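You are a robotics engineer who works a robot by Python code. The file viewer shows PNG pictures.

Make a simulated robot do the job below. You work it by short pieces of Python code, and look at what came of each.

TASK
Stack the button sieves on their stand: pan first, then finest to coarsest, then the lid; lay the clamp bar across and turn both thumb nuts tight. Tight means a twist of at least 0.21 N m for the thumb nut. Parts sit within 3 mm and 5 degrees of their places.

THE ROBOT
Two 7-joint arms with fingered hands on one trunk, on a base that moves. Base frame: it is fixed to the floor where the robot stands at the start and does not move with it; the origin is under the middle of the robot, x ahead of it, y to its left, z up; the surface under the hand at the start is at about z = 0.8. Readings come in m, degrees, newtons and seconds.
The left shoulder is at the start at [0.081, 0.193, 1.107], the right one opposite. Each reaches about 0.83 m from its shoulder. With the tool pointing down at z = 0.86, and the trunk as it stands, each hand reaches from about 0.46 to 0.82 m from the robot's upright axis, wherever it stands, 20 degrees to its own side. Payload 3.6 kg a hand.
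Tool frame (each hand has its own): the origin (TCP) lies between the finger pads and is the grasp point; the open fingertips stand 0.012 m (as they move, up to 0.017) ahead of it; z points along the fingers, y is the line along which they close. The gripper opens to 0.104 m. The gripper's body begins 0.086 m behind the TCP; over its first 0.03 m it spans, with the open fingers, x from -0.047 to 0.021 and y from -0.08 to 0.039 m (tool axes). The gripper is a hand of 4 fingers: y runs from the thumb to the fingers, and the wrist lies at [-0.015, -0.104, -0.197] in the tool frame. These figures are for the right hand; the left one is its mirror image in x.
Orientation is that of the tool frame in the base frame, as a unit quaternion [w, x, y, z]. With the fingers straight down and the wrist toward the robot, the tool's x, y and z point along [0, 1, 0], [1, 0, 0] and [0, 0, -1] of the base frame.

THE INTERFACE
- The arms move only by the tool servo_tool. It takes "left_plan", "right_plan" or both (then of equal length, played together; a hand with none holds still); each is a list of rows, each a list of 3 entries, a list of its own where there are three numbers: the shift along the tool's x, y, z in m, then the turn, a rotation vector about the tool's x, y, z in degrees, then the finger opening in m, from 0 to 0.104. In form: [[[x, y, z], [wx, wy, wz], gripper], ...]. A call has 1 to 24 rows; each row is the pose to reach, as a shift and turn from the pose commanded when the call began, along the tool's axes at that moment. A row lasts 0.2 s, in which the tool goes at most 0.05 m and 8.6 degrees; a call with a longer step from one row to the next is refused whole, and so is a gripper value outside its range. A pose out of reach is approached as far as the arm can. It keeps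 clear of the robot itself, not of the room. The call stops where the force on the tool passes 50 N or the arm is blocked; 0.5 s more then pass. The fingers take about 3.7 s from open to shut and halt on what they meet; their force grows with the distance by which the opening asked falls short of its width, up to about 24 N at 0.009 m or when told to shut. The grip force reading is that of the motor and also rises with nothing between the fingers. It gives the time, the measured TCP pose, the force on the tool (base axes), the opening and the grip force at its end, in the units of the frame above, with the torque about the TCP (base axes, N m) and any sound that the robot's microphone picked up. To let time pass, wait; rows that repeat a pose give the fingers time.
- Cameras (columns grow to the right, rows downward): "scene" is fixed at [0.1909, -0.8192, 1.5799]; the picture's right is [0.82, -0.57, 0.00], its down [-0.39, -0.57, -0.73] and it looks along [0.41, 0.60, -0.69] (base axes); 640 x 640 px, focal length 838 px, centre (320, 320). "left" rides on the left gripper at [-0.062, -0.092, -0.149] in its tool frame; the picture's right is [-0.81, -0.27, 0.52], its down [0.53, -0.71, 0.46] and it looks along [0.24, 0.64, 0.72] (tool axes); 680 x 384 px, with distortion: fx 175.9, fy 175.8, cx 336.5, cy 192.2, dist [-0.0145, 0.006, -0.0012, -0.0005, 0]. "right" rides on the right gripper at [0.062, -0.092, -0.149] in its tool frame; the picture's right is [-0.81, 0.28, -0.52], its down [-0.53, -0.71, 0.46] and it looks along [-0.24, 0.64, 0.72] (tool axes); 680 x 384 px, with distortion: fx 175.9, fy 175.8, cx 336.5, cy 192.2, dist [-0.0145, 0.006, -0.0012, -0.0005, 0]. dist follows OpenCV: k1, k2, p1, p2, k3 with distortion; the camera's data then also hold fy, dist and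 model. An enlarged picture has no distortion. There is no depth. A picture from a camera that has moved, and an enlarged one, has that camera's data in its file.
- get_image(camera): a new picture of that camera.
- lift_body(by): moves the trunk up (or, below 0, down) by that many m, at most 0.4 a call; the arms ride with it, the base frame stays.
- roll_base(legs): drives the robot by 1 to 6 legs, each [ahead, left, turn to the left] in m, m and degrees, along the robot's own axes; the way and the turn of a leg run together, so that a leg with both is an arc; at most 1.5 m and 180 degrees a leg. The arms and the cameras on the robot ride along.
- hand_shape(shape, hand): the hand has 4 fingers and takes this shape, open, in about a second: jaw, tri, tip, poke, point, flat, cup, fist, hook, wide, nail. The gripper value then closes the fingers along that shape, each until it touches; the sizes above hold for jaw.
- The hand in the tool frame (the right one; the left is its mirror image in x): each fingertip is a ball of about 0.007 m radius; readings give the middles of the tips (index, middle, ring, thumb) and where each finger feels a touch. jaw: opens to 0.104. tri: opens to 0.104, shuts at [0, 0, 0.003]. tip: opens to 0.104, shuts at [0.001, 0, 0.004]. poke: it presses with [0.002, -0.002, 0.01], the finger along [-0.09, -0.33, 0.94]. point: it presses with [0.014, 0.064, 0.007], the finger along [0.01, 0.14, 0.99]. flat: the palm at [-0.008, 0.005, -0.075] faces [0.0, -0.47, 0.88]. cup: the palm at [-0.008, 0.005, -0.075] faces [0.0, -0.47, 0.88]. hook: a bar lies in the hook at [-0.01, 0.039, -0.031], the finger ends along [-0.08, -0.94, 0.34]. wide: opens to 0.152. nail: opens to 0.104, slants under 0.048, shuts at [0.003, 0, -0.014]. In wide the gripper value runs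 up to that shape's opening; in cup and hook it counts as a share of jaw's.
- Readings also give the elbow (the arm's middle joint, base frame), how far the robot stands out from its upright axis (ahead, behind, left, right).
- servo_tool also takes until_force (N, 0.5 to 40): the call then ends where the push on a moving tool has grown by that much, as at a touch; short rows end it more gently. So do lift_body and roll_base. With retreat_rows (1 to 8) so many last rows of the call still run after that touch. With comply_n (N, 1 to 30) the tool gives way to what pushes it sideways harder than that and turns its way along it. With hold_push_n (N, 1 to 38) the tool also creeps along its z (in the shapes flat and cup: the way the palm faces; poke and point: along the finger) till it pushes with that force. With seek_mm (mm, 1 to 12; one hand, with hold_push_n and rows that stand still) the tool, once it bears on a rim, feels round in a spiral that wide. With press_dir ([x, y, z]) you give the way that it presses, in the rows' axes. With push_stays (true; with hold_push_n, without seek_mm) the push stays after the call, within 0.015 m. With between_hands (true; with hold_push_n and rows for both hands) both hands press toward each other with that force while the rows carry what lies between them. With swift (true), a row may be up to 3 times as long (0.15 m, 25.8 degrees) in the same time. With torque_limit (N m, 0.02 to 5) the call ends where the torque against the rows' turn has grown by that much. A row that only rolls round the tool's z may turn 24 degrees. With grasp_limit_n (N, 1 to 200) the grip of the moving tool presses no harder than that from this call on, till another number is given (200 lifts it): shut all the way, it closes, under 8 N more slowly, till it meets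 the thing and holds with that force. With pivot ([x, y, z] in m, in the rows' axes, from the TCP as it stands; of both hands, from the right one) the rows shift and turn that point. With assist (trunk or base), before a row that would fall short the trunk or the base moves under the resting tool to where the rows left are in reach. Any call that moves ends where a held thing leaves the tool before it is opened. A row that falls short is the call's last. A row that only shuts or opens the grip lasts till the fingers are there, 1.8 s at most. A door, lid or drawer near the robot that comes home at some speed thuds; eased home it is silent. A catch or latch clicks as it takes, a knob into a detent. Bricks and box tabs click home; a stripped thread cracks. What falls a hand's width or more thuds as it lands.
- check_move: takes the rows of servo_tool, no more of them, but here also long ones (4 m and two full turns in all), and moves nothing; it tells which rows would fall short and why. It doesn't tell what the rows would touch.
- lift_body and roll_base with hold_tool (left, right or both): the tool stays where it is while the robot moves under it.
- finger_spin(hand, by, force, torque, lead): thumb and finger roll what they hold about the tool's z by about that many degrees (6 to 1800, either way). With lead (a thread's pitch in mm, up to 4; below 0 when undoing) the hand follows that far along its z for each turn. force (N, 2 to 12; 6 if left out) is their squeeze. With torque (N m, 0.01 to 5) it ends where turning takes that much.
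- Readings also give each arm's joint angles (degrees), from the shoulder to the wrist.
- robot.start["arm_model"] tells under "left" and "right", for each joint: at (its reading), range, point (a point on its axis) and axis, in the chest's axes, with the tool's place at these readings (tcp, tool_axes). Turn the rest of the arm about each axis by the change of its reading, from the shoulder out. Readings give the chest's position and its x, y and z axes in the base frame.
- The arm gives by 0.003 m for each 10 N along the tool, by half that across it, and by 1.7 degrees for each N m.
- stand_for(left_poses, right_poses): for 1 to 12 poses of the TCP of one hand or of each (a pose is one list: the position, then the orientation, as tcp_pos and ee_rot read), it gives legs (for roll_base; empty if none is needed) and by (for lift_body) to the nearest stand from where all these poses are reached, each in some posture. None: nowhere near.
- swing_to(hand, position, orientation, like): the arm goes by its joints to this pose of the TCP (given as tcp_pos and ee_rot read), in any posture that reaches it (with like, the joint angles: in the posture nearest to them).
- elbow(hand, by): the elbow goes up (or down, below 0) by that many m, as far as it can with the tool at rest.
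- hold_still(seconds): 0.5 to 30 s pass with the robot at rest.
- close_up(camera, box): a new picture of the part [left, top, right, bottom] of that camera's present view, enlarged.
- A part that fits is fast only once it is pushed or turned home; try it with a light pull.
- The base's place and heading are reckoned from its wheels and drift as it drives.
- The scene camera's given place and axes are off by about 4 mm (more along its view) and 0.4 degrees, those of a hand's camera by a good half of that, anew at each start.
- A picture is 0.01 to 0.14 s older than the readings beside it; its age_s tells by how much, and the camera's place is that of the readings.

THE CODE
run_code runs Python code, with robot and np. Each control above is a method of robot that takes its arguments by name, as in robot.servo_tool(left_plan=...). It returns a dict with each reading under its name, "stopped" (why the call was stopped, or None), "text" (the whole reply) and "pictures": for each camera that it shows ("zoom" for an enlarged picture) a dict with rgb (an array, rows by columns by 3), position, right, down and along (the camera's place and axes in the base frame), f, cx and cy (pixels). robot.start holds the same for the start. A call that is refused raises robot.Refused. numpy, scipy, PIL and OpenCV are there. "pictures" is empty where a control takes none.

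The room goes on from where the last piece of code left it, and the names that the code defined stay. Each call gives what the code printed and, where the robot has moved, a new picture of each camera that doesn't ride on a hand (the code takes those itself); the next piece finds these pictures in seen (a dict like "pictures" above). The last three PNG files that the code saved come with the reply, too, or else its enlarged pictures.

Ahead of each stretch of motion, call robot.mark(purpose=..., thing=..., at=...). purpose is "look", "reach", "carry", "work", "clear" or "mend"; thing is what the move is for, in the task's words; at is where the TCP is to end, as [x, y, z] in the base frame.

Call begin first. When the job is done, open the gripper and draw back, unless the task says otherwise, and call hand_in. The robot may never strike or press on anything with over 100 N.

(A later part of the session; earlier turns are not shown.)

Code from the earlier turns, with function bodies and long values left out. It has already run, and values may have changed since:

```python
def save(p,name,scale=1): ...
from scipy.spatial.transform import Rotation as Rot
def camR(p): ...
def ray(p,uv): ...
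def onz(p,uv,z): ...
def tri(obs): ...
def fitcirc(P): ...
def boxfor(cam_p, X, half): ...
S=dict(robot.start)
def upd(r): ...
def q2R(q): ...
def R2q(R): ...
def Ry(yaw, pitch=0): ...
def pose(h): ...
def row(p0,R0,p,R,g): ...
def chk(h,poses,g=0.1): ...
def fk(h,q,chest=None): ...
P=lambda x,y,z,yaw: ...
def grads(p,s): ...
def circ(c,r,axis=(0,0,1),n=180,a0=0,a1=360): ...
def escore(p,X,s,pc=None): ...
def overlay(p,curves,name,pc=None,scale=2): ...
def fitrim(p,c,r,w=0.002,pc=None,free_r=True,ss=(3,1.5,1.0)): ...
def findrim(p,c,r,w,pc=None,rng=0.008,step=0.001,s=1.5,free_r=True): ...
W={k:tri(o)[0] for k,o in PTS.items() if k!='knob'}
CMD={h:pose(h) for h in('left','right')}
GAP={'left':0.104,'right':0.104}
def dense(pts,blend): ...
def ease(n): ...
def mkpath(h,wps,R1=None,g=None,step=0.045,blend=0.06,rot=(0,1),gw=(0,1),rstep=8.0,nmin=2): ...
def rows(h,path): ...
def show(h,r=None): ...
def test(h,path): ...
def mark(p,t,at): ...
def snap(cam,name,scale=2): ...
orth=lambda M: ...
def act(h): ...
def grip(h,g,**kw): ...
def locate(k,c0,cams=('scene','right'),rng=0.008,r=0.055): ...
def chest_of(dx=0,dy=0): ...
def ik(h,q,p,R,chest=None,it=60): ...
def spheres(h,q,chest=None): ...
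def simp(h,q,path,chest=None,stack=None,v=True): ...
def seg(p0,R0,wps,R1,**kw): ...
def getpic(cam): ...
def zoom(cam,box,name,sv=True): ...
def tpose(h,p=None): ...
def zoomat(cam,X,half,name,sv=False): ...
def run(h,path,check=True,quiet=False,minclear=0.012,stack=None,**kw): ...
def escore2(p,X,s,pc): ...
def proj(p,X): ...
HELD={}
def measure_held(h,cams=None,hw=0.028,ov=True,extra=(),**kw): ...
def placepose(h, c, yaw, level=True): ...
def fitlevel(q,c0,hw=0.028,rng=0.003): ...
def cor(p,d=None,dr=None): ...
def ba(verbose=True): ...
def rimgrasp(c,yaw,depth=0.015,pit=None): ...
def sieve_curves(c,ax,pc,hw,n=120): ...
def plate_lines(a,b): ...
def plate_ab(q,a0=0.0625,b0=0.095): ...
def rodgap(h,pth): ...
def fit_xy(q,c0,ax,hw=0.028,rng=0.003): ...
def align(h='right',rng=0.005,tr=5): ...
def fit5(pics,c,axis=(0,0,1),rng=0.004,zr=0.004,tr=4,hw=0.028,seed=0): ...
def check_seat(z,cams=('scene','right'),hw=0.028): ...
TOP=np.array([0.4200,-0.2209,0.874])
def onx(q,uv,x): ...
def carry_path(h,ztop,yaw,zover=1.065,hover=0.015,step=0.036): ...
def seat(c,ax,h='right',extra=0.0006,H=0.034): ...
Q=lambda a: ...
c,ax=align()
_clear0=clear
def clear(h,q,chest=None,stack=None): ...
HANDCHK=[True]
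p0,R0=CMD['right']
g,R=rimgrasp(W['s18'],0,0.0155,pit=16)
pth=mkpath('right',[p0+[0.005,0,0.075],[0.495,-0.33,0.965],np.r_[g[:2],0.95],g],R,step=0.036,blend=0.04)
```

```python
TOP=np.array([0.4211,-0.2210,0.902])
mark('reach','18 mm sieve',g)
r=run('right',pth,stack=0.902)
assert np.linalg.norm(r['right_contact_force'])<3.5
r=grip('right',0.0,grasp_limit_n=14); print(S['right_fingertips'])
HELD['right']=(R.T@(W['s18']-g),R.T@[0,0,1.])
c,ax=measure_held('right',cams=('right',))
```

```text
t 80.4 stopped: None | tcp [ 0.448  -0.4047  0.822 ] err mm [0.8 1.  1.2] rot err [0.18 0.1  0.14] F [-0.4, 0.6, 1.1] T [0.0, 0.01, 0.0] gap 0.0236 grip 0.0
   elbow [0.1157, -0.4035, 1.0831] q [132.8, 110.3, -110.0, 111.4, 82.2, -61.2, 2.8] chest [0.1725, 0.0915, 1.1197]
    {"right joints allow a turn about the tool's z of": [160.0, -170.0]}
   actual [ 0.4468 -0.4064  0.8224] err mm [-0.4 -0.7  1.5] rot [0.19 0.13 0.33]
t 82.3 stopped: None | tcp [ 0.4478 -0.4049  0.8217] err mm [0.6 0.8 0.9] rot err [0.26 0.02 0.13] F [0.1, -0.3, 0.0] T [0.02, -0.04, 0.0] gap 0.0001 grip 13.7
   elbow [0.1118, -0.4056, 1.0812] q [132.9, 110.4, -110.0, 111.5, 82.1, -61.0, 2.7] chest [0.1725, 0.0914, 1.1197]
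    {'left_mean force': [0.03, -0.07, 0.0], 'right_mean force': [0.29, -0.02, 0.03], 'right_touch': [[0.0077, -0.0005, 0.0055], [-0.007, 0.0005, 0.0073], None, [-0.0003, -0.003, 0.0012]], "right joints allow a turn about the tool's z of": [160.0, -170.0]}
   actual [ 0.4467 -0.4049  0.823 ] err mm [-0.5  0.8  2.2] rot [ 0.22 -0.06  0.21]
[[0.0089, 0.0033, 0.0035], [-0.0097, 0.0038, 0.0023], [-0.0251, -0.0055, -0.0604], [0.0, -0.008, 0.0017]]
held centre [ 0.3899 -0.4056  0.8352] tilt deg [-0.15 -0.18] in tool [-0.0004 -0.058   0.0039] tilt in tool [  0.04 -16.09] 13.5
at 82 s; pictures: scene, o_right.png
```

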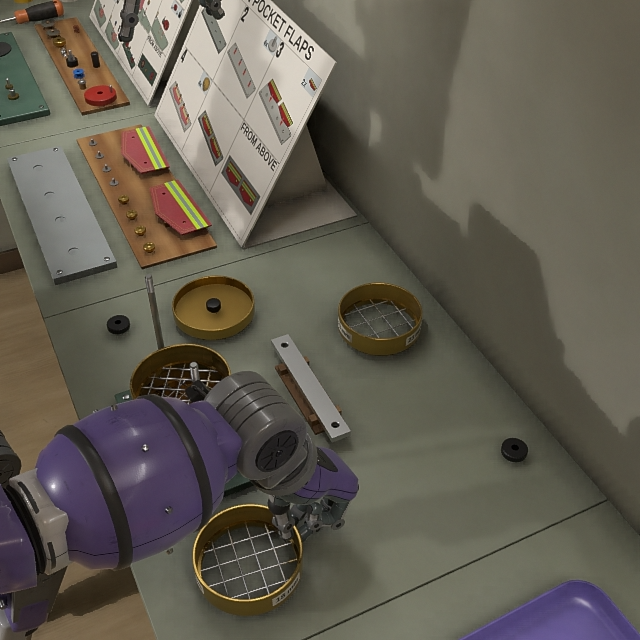

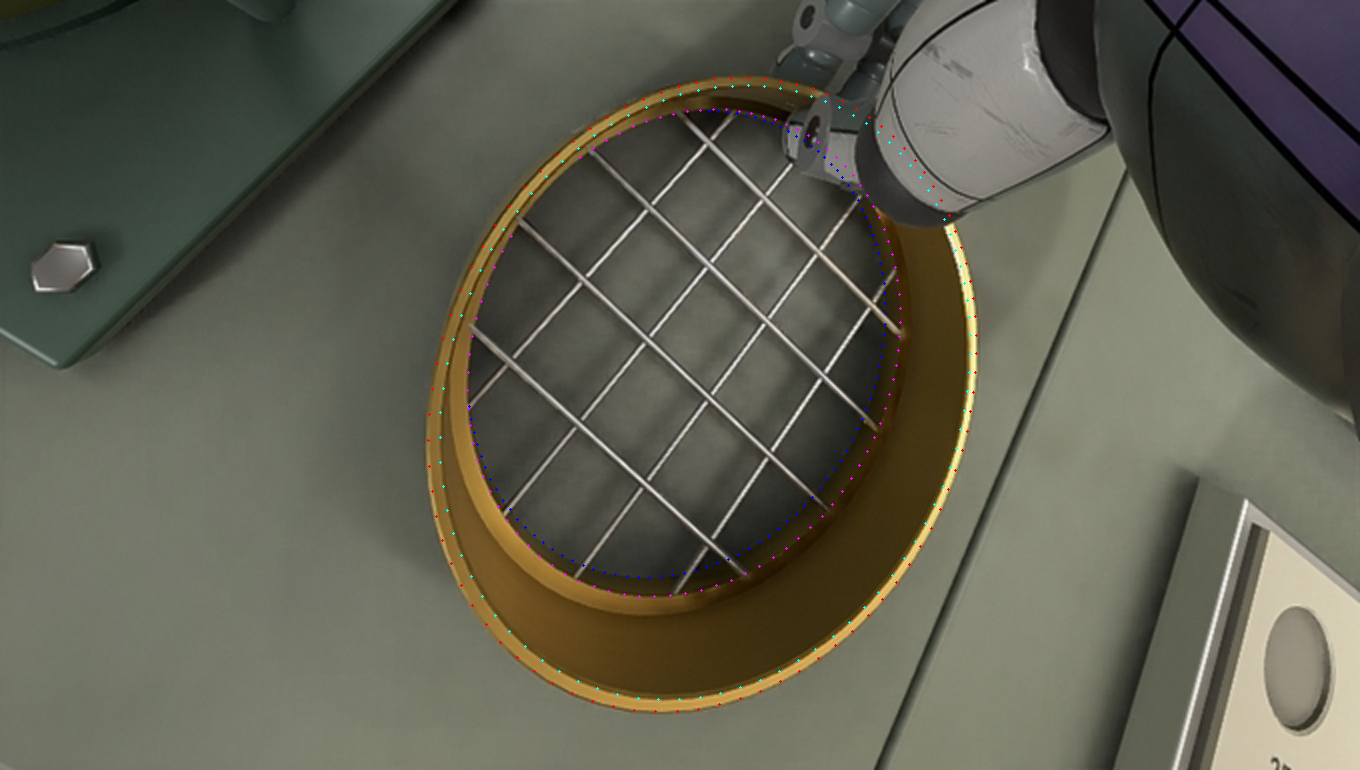

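```python
HELD['right']=(np.array([0.0005,-0.058,0.0052]),Ry(0,17).T@[0,0,1.])
p0,R0=CMD['right']
ov_,Rt=placepose('right',[*TOP[:2],1.072],0); hv,_=placepose('right',[*TOP[:2],0.945],0)
pth=mkpath('right',[np.r_[p0[:2]+[0.003,0.01],ov_[2]],ov_,hv],Rt,step=0.034,blend=0.045,rot=(0.1,0.6))
pth=[(p0+[0,0,0.003],R0,0.0)]+pth
print(len(pth),rodgap('right',pth)); assert rodgap('right',pth)>0.0105
mark('carry','18 mm sieve',hv-[0,0,0.015])
r=run('right',pth,stack=0.902); c,ax=align()
```

```text
19 0.011959178436696236
t 86.5 stopped: None | tcp [ 0.4764 -0.2198  0.9327] err mm [-1.7  1.7 -0.3] rot err [ 0.09 -0.17  0.07] F [-0.5, 0.0, -1.4] T [-0.01, -0.09, 0.04] gap 0.0001 grip 13.8
   elbow [0.2099, -0.4129, 1.1121] q [124.7, 92.2, -82.3, 135.9, 83.3, -82.6, 44.4] chest [0.1735, 0.0909, 1.1184]
    {'right_touch': [[0.0084, -0.002, 0.0051], [-0.0053, 0.0, 0.0069], None, [0.0003, -0.0024, 0.001]], "right joints allow a turn about the tool's z of": [130.0, -210.0]}
   actual [ 0.4778 -0.2214  0.9331] err mm [-0.3  0.1  0.1] rot [-0.01 -0.09  0.34]
in tool [-0.0035 -0.0581  0.0038] [ -3.7 -15.8] tilt [ 1.1 -3.7] scores 14.2 (2.6, 3.2) 11.1
skirt off: hand raw [-0.6 -2.1 10.4] hand registered [-1.8 -1.2 10.4] scene [-1.  -1.7 10.4]
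at 87 s; pictures: scene, o_hand.png, o_scene.png
```

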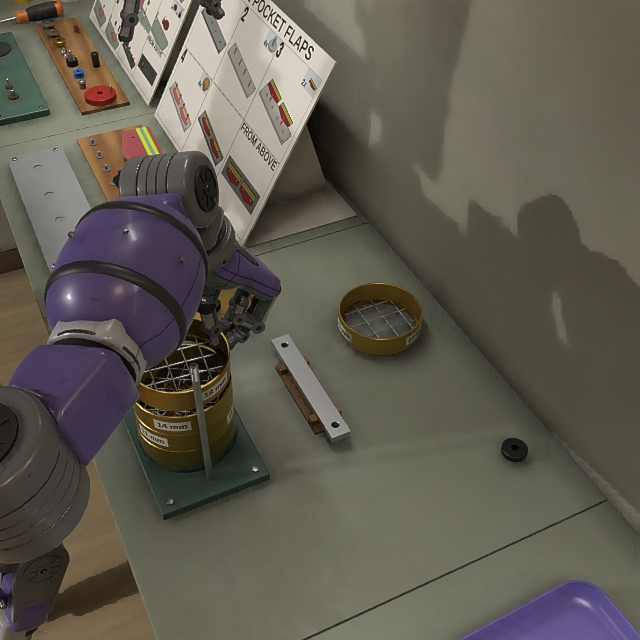

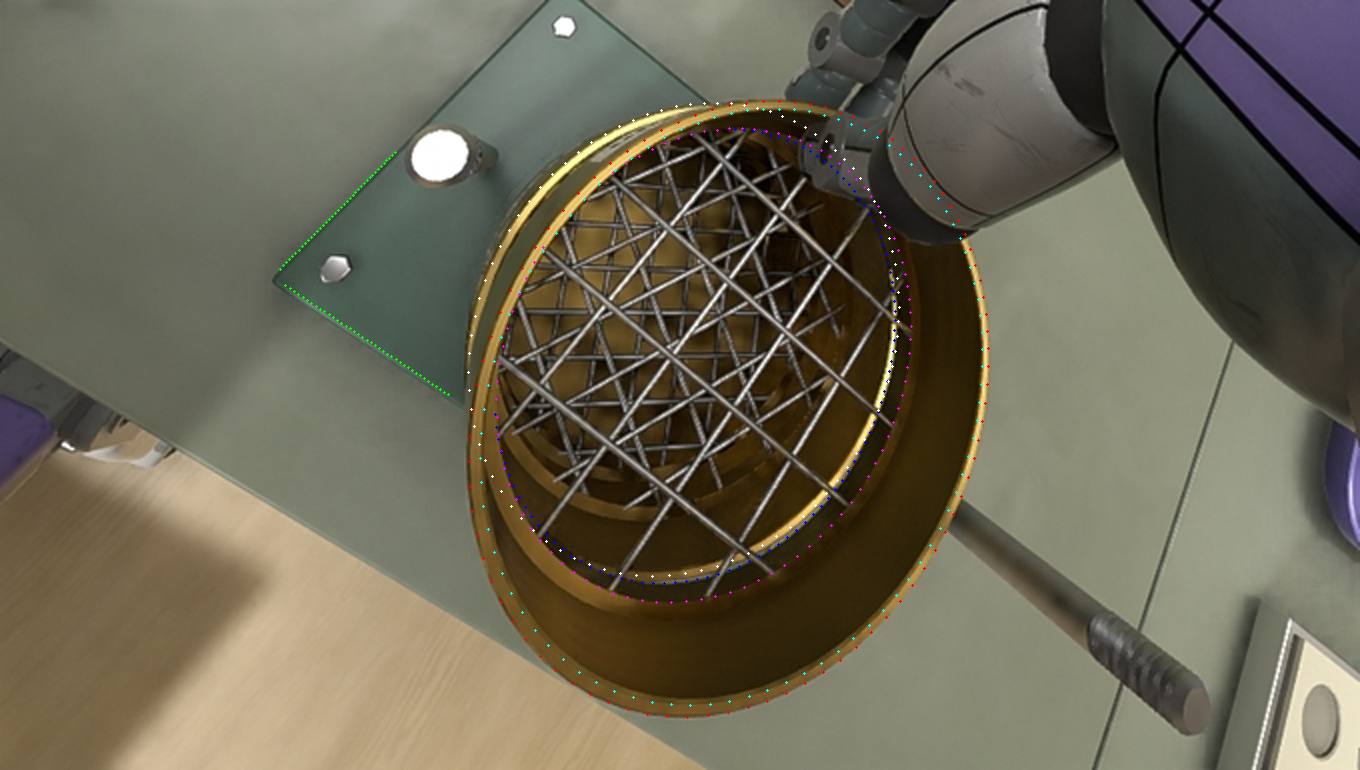

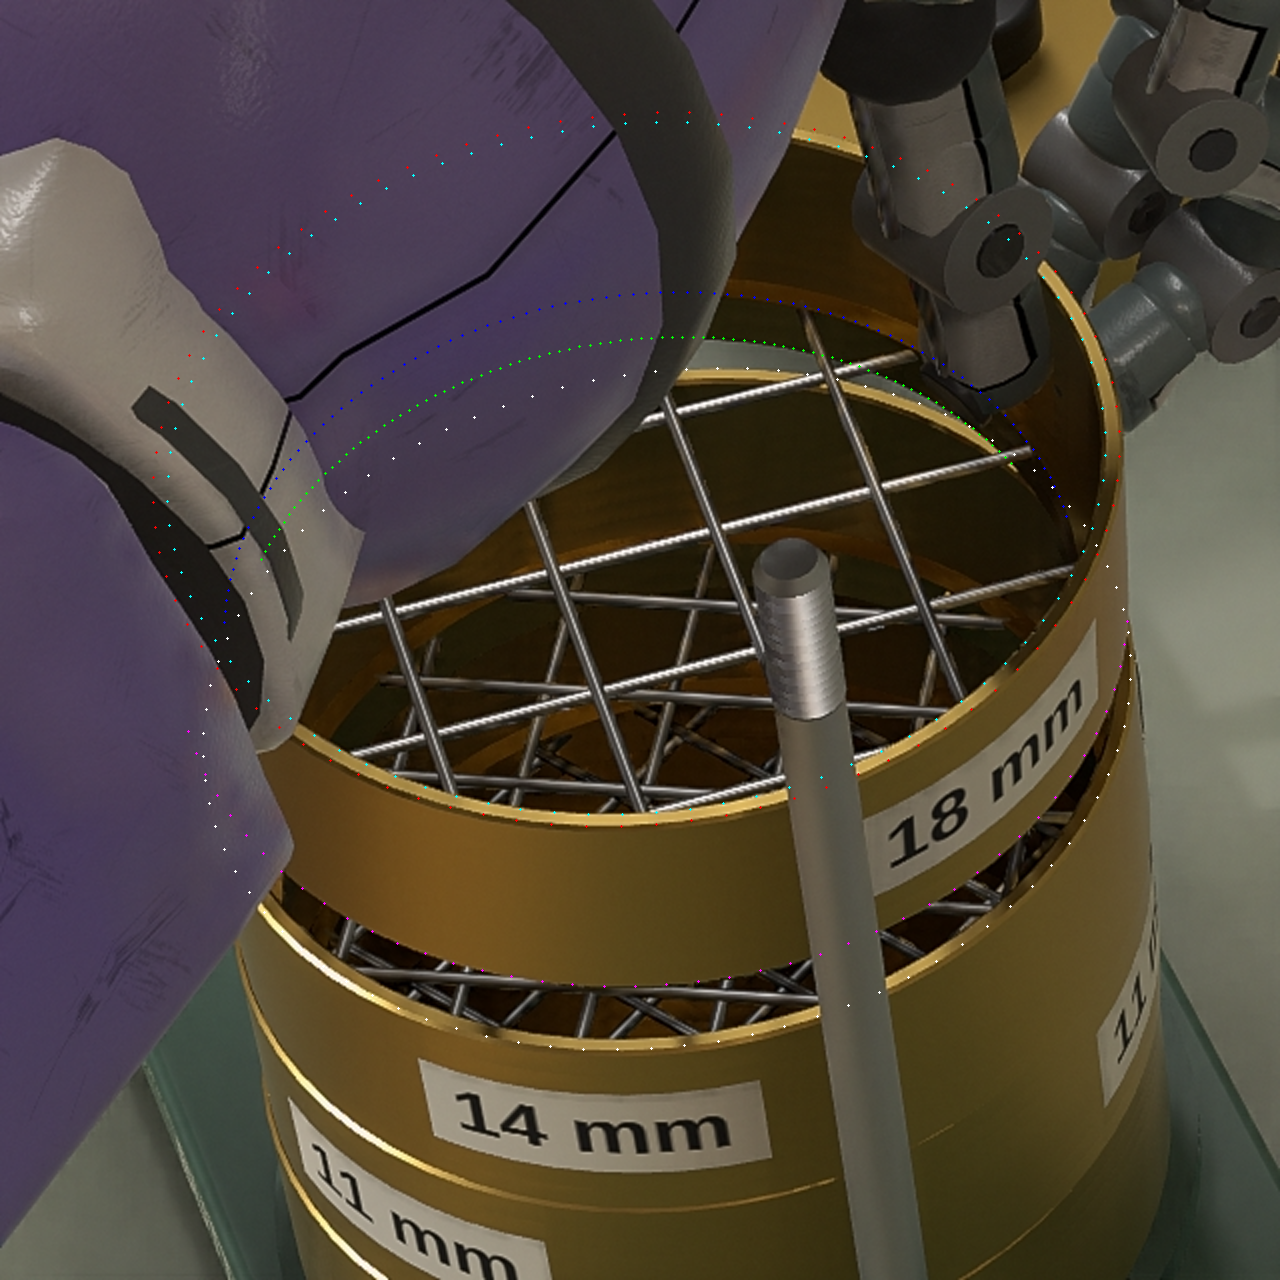

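```python
def seat(c,ax,h='right',extra=0.0008,H=0.034,goal=(-0.7,0)):
    sk=c-H*ax; off=sk-TOP; p0,R0=CMD[h]; d=np.r_[-off[:2],0]; dz=off[2]+0.006+extra
    rv=np.cross(ax,[np.radians(goal[0]),np.radians(goal[1]),1.])*0.9; arm=tpose(h)[0]-sk; pth=[]
    for a,z in((0.55,0.06),(1,0.22),(1,0.45),(1,0.68),(1,0.86),(1,1)):
        Q=Rot.from_rotvec(rv*a).as_matrix(); pth.append((p0+Q@arm-arm+d*a+[0,0,-dz*z],Q@R0,GAP[h]))
    return run(h,pth,check=False)
r=seat(c+[0.0005,-0.0003,0],ax); c,ax=align()
```

```text
t 88.2 stopped: None | tcp [ 0.4771 -0.2178  0.9183] err mm [-1.3  0.7  1. ] rot err [-0.19  0.02  0.15] F [-0.6, 0.1, -1.4] T [0.04, -0.02, 0.03] gap 0.0001 grip 14.2
   elbow [0.2193, -0.4142, 1.1095] q [122.5, 91.0, -83.4, 138.8, 76.8, -82.6, 48.1] chest [0.1735, 0.0909, 1.1184]
    {'right_touch': [[0.0073, -0.0007, 0.005], [-0.0071, -0.0001, 0.0061], None, [0.0004, -0.0031, 0.0014]], "right joints allow a turn about the tool's z of": [120.0, -220.0]}
   actual [ 0.4789 -0.2187  0.9185] err mm [ 0.6 -0.1  1.2] rot [-0.19  0.03  0.19]
in tool [-0.003  -0.058   0.0023] [ -2.6 -14.5] tilt [0.9 0.9] scores 13.2 (2.3, 3.0) 9.1
skirt off: hand raw [ 0.8 -0.5 -4.1] hand registered [-0.4  0.2 -4.1] scene [ 0.6  0.1 -4.1]
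at 88 s; pictures: scene, o_hand.png, o_scene.png
```

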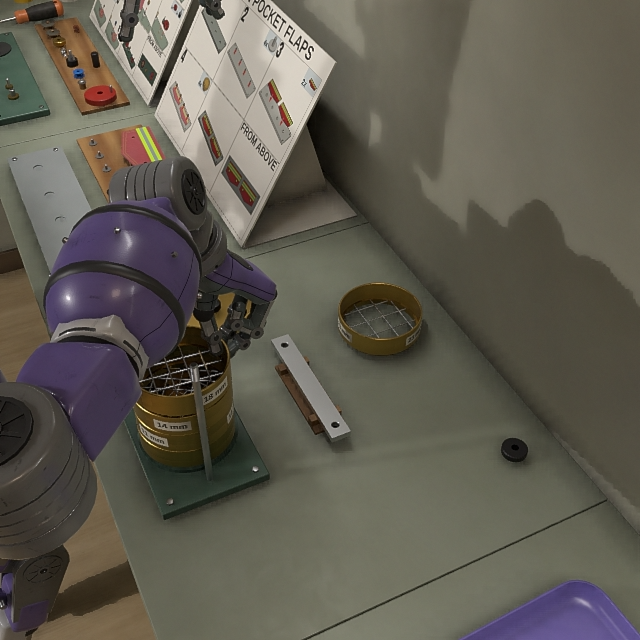

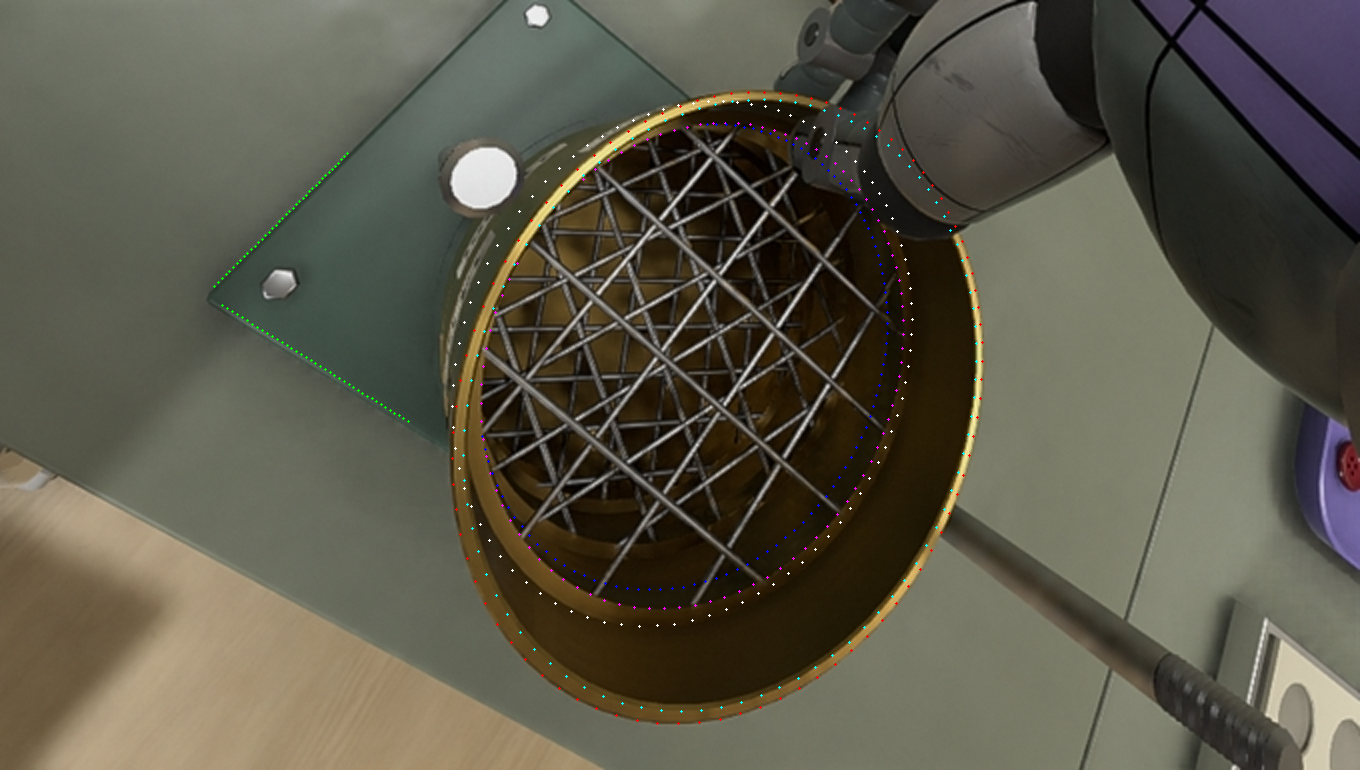

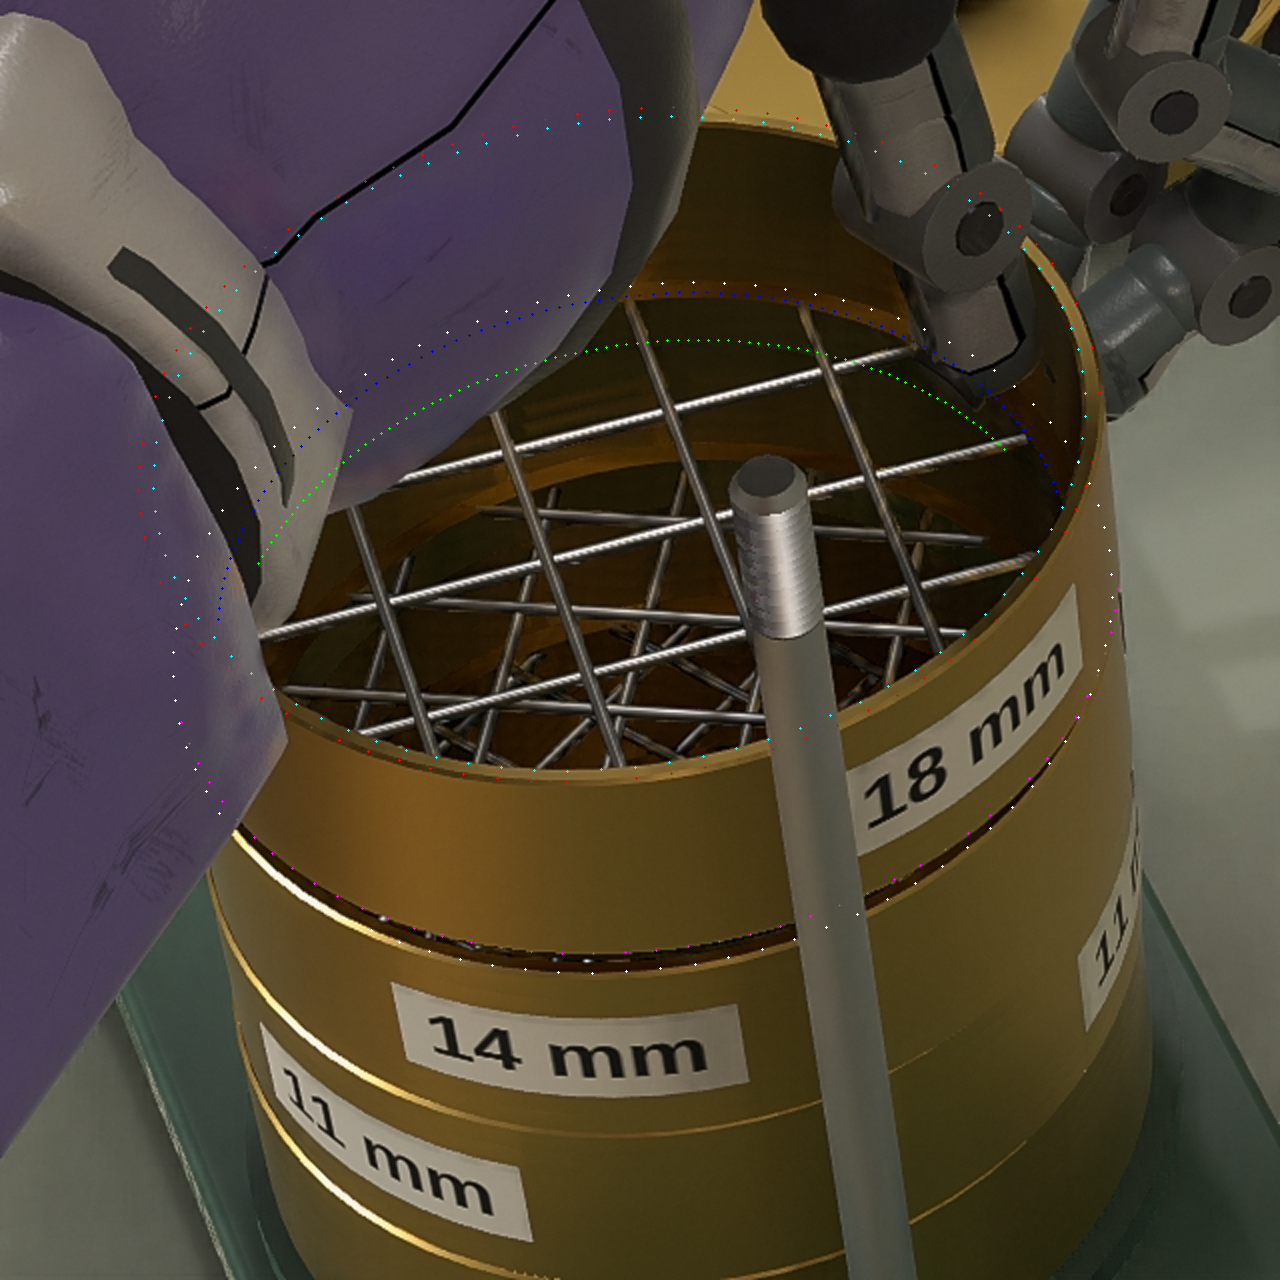

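```python
p0,R0=CMD['right']
r=run('right',[(p0+[-0.0003,-0.0002,-0.001],R0,0.0),(p0+[-0.0005,-0.0003,-0.0018],R0,0.0)],check=False)
mark('clear','18 mm sieve',CMD['right'][0]+[0,0,0.06])
r=grip('right',0.022)
o=check_seat(0.930)
```

```text
t 89.0 stopped: None | tcp [ 0.4771 -0.2189  0.9178] err mm [-0.8 -0.1  2.3] rot err [-0.19  0.02  0.15] F [-0.2, -0.4, 2.6] T [0.03, -0.04, -0.02] gap 0.0001 grip 13.8
   elbow [0.2172, -0.4127, 1.1079] q [122.3, 91.2, -83.4, 138.9, 76.7, -82.3, 48.0] chest [0.1734, 0.0911, 1.1185]
    {'right_touch': [[0.0073, -0.0005, 0.0055], [-0.0071, 0.0007, 0.007], None, [0.0002, -0.0027, 0.0013]], "right joints allow a turn about the tool's z of": [120.0, -220.0]}
   actual [ 0.4776 -0.2179  0.9179] err mm [-0.3  0.9  2.3] rot [-0.11  0.09  0.25]
t 90.5 stopped: None | tcp [ 0.478 -0.217  0.916] err mm [0.1 1.8 0.5] rot err [-0.11  0.1   0.14] F [0.3, 0.2, 0.0] T [-0.01, -0.02, 0.01] gap 0.0229 grip 0.0
   elbow [0.2172, -0.4127, 1.1079] q [122.2, 91.1, -83.5, 138.9, 76.6, -82.4, 48.1] chest [0.1735, 0.0909, 1.1184]
    {'left_mean force': [0.0, 0.06, 0.08], 'right_mean force': [0.1, 0.21, 0.82], "right joints allow a turn about the tool's z of": [120.0, -220.0]}
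   actual [ 0.4779 -0.2187  0.9159] err mm [0.1 0.2 0.4] rot [-0.16  0.23  0.33]
scene free [-0.2  1.2 -1.6] [-0.  -0.1] 9.23 | level [-0.8 -0.1  0. ] 9.15
right free [-1.2 -0.4 -0.4] [-0.1 -0.4] 13.41 | level [-1.  -0.2  0. ] 12.53
at 91 s; pictures: scene, o_scene.png, o_right.png
```

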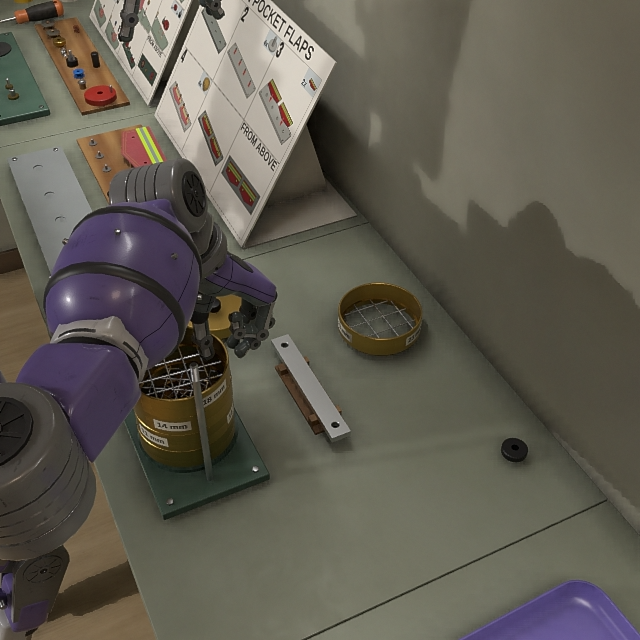

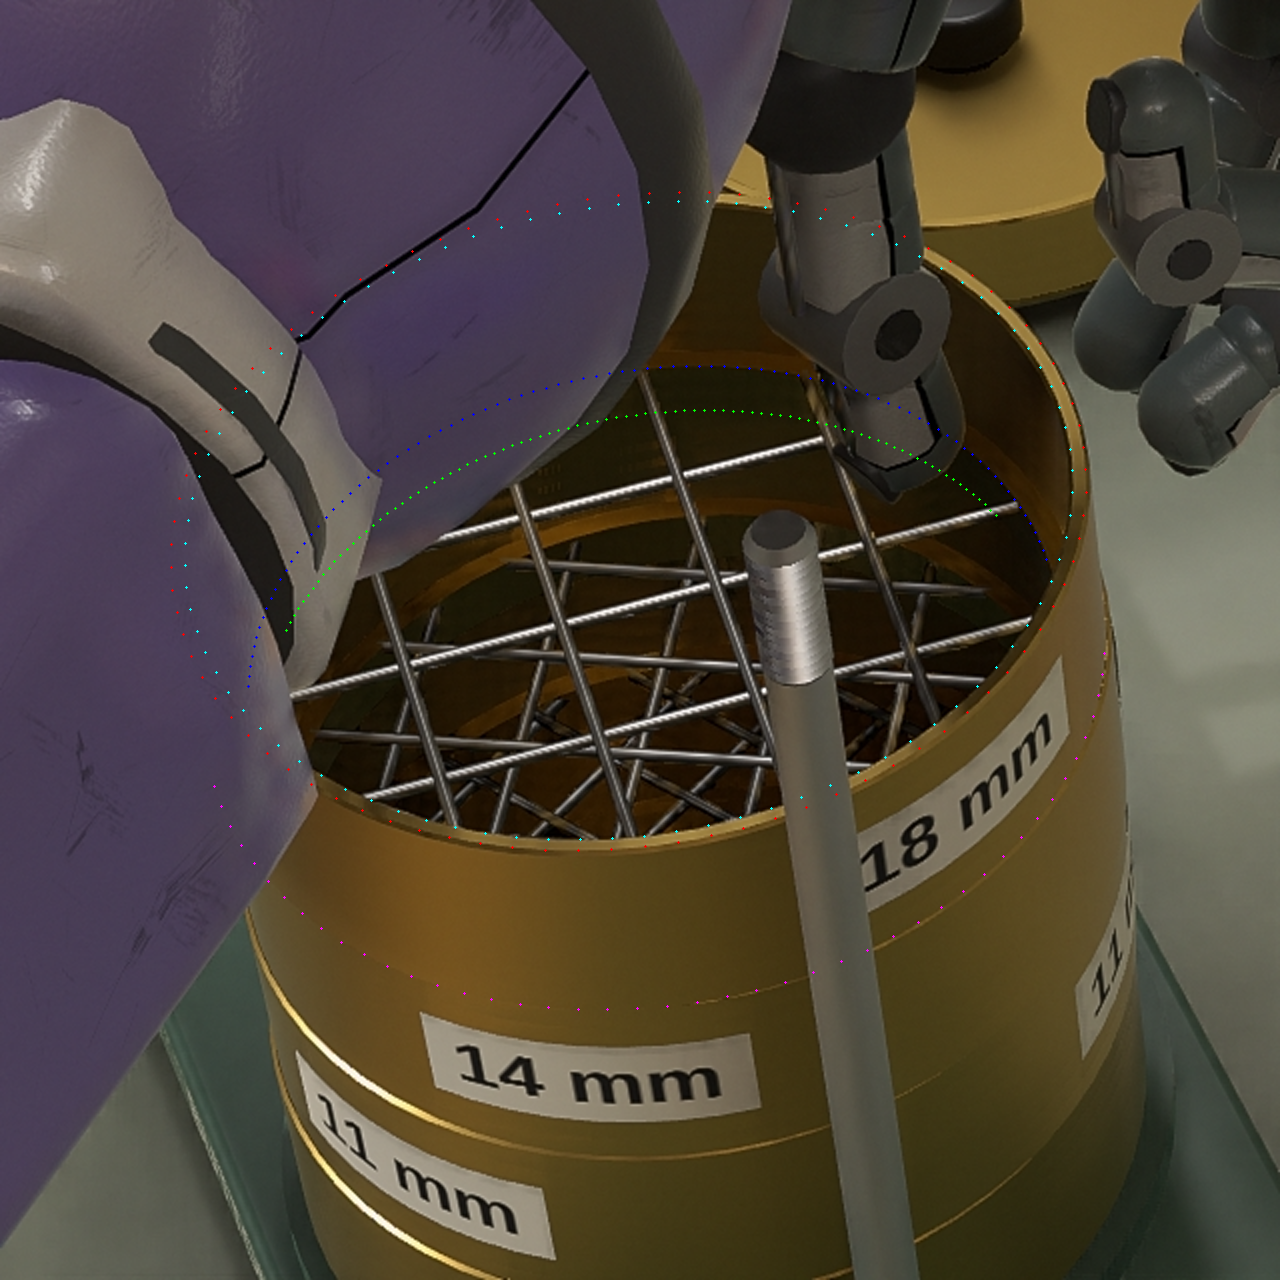

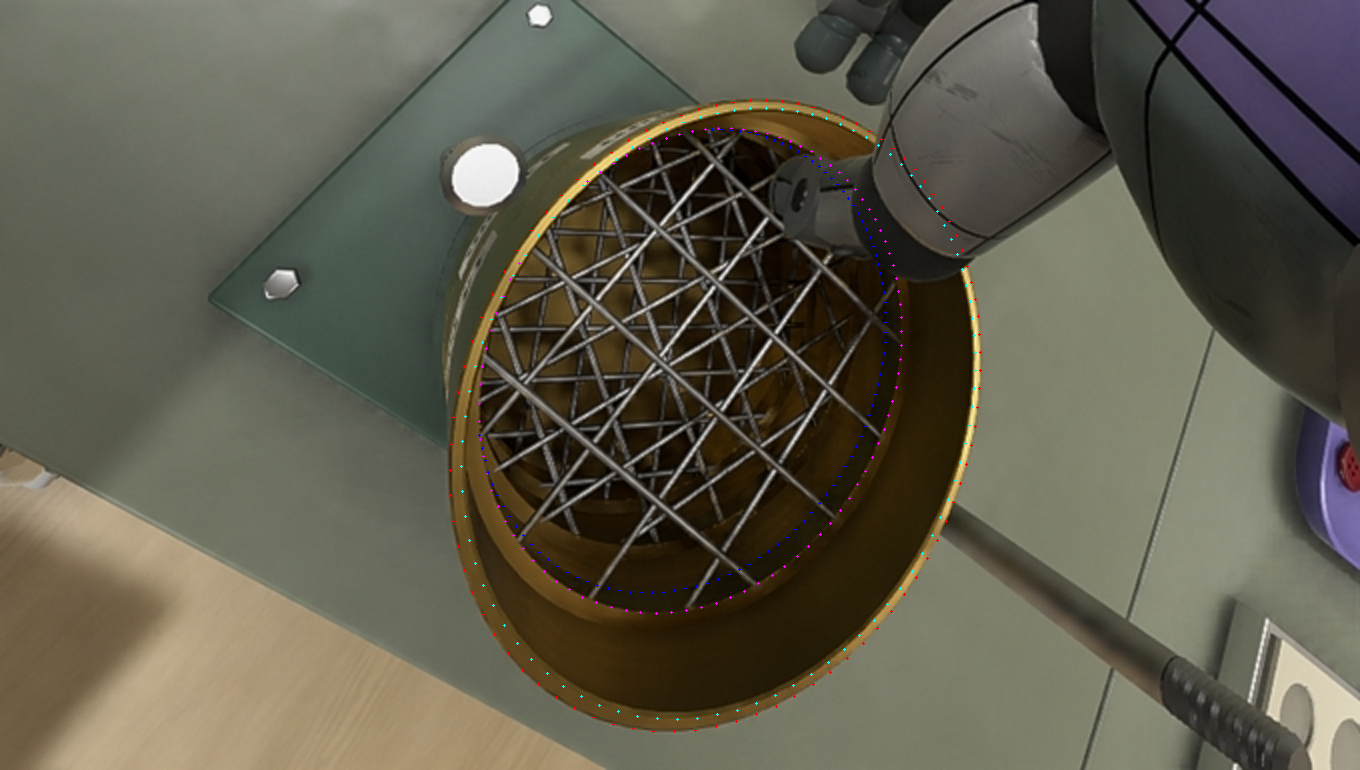

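```python
TOP=np.array([0.4202,-0.2211,0.930])
p0,R0=CMD['right']
g,R=rimgrasp(W['s23'],-57,0.0155,pit=15)
pth=mkpath('right',[p0+[0.002,0,0.06],[0.62,-0.23,0.97],g+[-0.003,0,0.06],g],R,0.021,step=0.036,blend=0.04,rot=(0.12,0.68))
test('right',pth); simp('right',S['right_joint angles'],pth,stack=0.93)
mid=np.array([0.62,-0.23,0.965]); Rm=Ry(-35,15)
pth1=mkpath('right',[p0+[0.002,0,0.06],mid],Rm,0.021,step=0.036,blend=0.04,rot=(0.25,1))
q=simp('right',S['right_joint angles'],pth1,stack=0.93)
for j1 in(145,155,165):
    q2,e=ik('right',q+np.array([1,0,-1,0,0,0,0])*(j1-q[0]),mid,Rm); print(j1,q2.round(),fk('right',q2)[2][3]); simp('right',q2,seg(mid,Rm,[g+[-0.003,0,0.06],g],R,rot=(0,0.5)),stack=0.93)
```

```text
16 rows: every row is in reach
right fingertips at the last pose, as now bent (base frame): [[0.762, -0.256, 0.812], [0.748, -0.266, 0.812], [0.73, -0.267, 0.877], [0.736, -0.231, 0.823]]
   end [ 0.747 -0.248  0.821] q [113.  45. -87.  67.  63. -81.  83.] elbow [ 0.433 -0.298  1.07 ] min clear 0.005 max err 0.0002
   end [ 0.62  -0.23   0.965] q [126.  67. -81. 108.  74. -96.  73.] elbow [ 0.34  -0.377  1.122] min clear 0.044 max err 0.0002
145 [ 141.   67. -100.  108.   78.  -90.   75.] [ 0.3339 -0.3774  1.1512]
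   end [ 0.747 -0.248  0.821] q [ 122.   44. -105.   67.   73.  -74.   85.] elbow [ 0.437 -0.296  1.101] min clear 0.036 max err 0.0002
155 [ 149.   66. -109.  108.   80.  -86.   75.] [ 0.3312 -0.3758  1.1668]
   end [ 0.747 -0.248  0.821] q [ 127.   43. -113.   67.   78.  -70.   86.] elbow [ 0.44  -0.292  1.117] min clear 0.052 max err 0.0002
165 [ 156.   65. -119.  108.   83.  -83.   76.] [ 0.3289 -0.373   1.1831]
   end [ 0.747 -0.248  0.821] q [ 131.   41. -121.   67.   83.  -67.   87.] elbow [ 0.443 -0.287  1.131] min clear 0.067 max err 0.0002
at 91 s; pictures: scene
```

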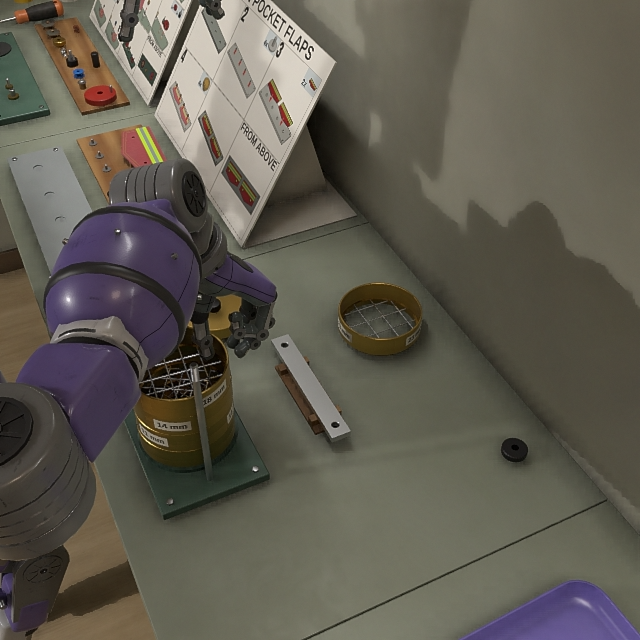

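```python
mark('reach','23 mm sieve',g)
r=run('right',pth1,stack=0.93)
r=upd(robot.elbow(hand='right',by=0.055)); show('right',r)
pth=mkpath('right',[g+[-0.004,0,0.06],g],R,0.021,step=0.034,blend=0.035,rot=(0,0.5)); simp('right',S['right_joint angles'],pth,stack=0.93)
r=run('right',pth,stack=0.93,minclear=0.03)
assert np.linalg.norm(r['right_contact_force'])<3.5
r=grip('right',0.0,grasp_limit_n=14); print(S['right_fingertips'])
HELD['right']=(R.T@(W['s23']-g),R.T@[0,0,1.])
c,ax=measure_held('right',cams=('right',))
zoomat('scene',W['lid'],0.065,'zLid2',True); zoomat('left',W['lid'],0.065,'lLid2',True)
```

```text
t 92.8 stopped: None | tcp [ 0.6196 -0.2279  0.9643] err mm [-0.4  2.1 -0.7] rot err [ 0.14 -0.22 -0.04] F [1.2, -0.2, 0.0] T [-0.01, 0.01, 0.02] gap 0.0228 grip 0.1
   elbow [0.3393, -0.3808, 1.1222] q [124.3, 67.3, -79.3, 108.0, 73.2, -95.9, 73.4] chest [0.1742, 0.0899, 1.1209]
    {"right joints allow a turn about the tool's z of": [110.0, -140.0]}
   actual [ 0.6191 -0.2296  0.9655] err mm [-0.9  0.4  0.5] rot [ 0.06 -0.19  0.04]
t 94.1 stopped: None | tcp [ 0.6192 -0.2281  0.964 ] err mm [-0.8  1.9 -1. ] rot err [-0.05 -0.08  0.15] F [-0.5, 0.0, 0.1] T [0.02, 0.0, 0.0] gap 0.0228 grip 0.0
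   elbow [0.3294, -0.3726, 1.1765] q [152.7, 65.9, -114.1, 108.0, 81.3, -84.5, 75.8] chest [0.1729, 0.0907, 1.1176]
   end [ 0.747 -0.248  0.821] q [ 129.   42. -117.   67.   81.  -69.   87.] elbow [ 0.441 -0.289  1.123] min clear 0.059 max err 0.0002
t 96.3 stopped: None | tcp [ 0.747  -0.2468  0.8215] err mm [-0.4  1.1  0.6] rot err [-0.03  0.08  0.19] F [-0.1, 0.0, 0.1] T [0.02, 0.01, 0.01] gap 0.0228 grip 0.0
   elbow [0.4401, -0.2942, 1.1188] q [128.1, 42.6, -115.0, 67.6, 79.3, -69.6, 86.8] chest [0.1729, 0.0907, 1.1173]
    {"right joints allow a turn about the tool's z of": [40.0, -100.0]}
   actual [ 0.7469 -0.2474  0.8217] err mm [-0.5  0.4  0.8] rot [-0.03 -0.02  0.44]
t 98.2 stopped: None | tcp [ 0.747  -0.2468  0.8213] err mm [-0.4  1.1  0.4] rot err [-0.11 -0.06  0.18] F [-0.6, 0.1, 0.3] T [-0.05, -0.01, 0.02] gap 0.0001 grip 11.2
   elbow [0.4401, -0.2942, 1.1188] q [128.1, 42.7, -115.1, 67.7, 79.2, -69.6, 86.9] chest [0.173, 0.0907, 1.1173]
    {'left_mean force': [-0.11, -0.16, 0.23], 'right_mean force': [0.28, -0.19, -0.09], 'right_touch': [[0.0073, -0.0016, 0.0048], [-0.0083, -0.0016, 0.0046], None, [0.0011, -0.0033, 0.0012]], "right joints allow a turn about the tool's z of": [40.0, -100.0]}
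   actual [ 0.7469 -0.2474  0.8215] err mm [-0.5  0.4  0.6] rot [-0.1  -0.06  0.43]
[[0.0094, 0.0028, 0.004], [-0.009, 0.0046, 0.0031], [-0.0249, -0.0068, -0.0613], [-0.0002, -0.009, 0.002]]
held centre [ 0.7147 -0.2004  0.8342] tilt deg [-0.14 -0.23] in tool [-0.0009 -0.0584  0.0023] tilt in tool [ -0.25 -14.77] 15.7
at 98 s; pictures: scene, o_right.png, zLid2.png, lLid2.png
```

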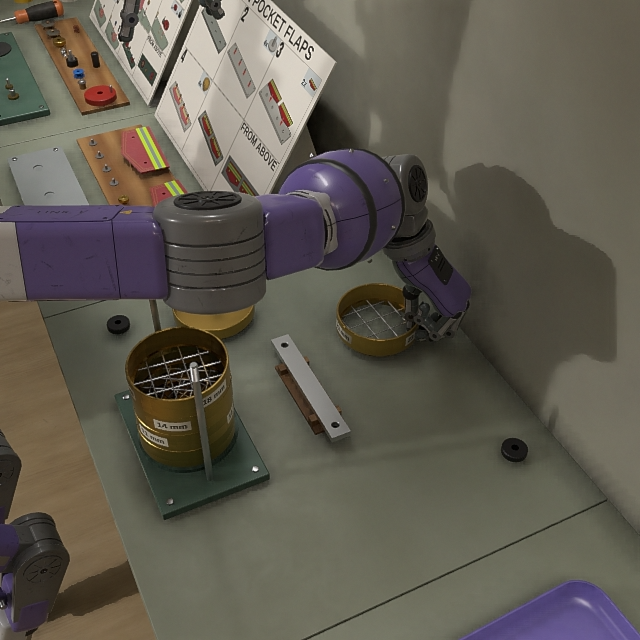

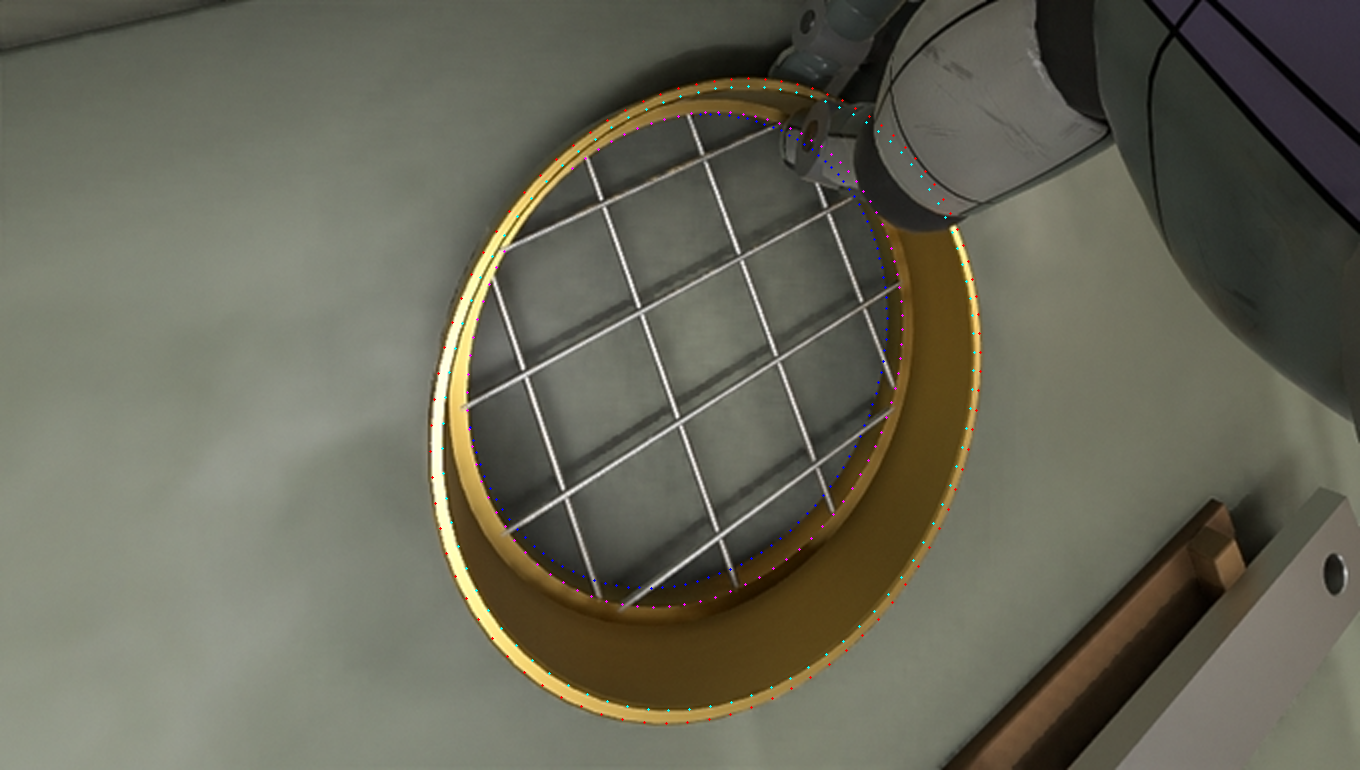

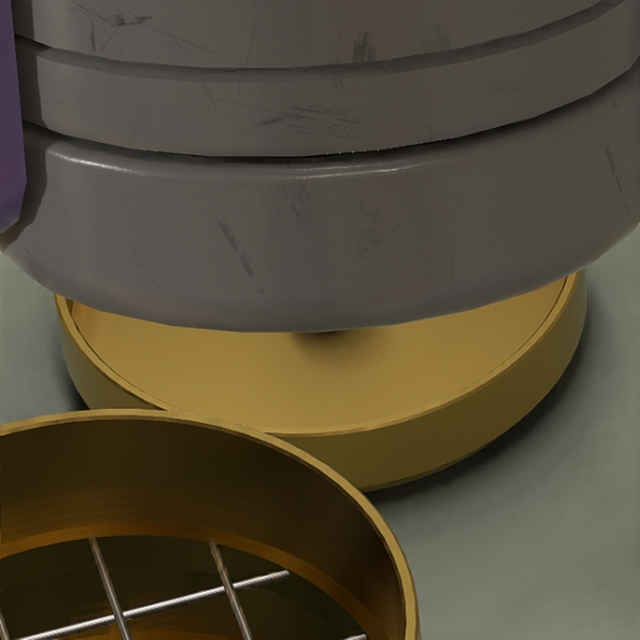

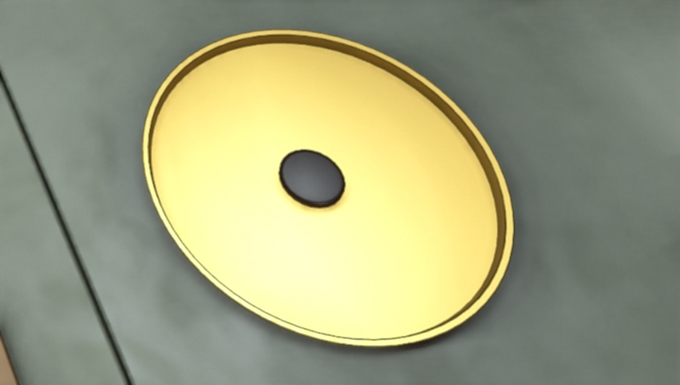

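```python
p0,R0=CMD['right']
t,Rt=placepose('right',[*TOP[:2],0.958],-8)
mark('carry','23 mm sieve',t)
r=run('right',[(p0+[-z*z*6,0,z],R0,0.0) for z in (0.001,0.005,0.014,0.028,0.042,0.05)],check=False)
c,ax=measure_held('right',cams=('right',),rng=0.008,zr=0.007,tr=7)
if r['right_grip_force']>10.5 and np.degrees(np.linalg.norm(ax[:2]))<6:
    pth=carry_path('right',0.958,-8,zover=1.068); print(len(pth),rodgap('right',pth))
    if rodgap('right',pth)>0.0105:
        r=run('right',pth,stack=0.93); c,ax=align()
```

```text
t 99.8 stopped: None | tcp [ 0.7302 -0.2489  0.8724] err mm [-2.2 -1.   1.5] rot err [-0.21 -0.11  0.29] F [-0.1, 0.7, -0.9] T [-0.07, -0.07, 0.0] gap 0.0001 grip 13.8
   elbow [0.4204, -0.3117, 1.143] q [133.8, 47.1, -113.2, 75.3, 78.8, -76.0, 87.6] chest [0.1729, 0.0907, 1.1173]
    {'right_touch': [[0.0083, -0.0024, 0.0044], [-0.0068, 0.0005, 0.0076], None, [0.0012, -0.0046, 0.0009]], "right joints allow a turn about the tool's z of": [50.0, -110.0]}
   actual [ 0.732  -0.2473  0.871 ] err mm [-0.4  0.6  0.1] rot [-0.16 -0.09  0.37]
held centre [ 0.697  -0.2018  0.8821] tilt deg [-1.61  0.52] in tool [-0.0043 -0.0582  0.0039] tilt in tool [ -1.08 -16.14] 15.2
15 0.012183584774207903
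t 103.2 stopped: None | tcp [ 0.4766 -0.225   0.9625] err mm [-0.6  0.1  2. ] rot err [0.05 0.17 0.11] F [0.2, -0.3, -1.0] T [-0.01, -0.07, 0.02] gap 0.0001 grip 14.2
   elbow [0.2189, -0.4145, 1.1154] q [145.3, 90.7, -96.1, 135.9, 84.8, -90.3, 52.6] chest [0.1729, 0.0907, 1.1176]
    {'right_touch': [[0.0074, -0.0018, 0.0051], [-0.0063, 0.0004, 0.0064], None, [0.0012, -0.0041, 0.0012]], "right joints allow a turn about the tool's z of": [120.0, -210.0]}
   actual [ 0.4781 -0.2252  0.9608] err mm [ 0.9 -0.2  0.3] rot [0.03 0.27 0.24]
in tool [-0.0026 -0.0583  0.004 ] [  1.  -16.5] tilt [0.2 2. ] scores 14.7 (2.3, 3.0) 9.7
skirt off: hand raw [0.9 0.  9.4] hand registered [-0.6  0.4  9.4] scene [ 0.6 -0.   9.4]
at 103 s; pictures: scene, o_right.png, o_hand.png, o_scene.png
```

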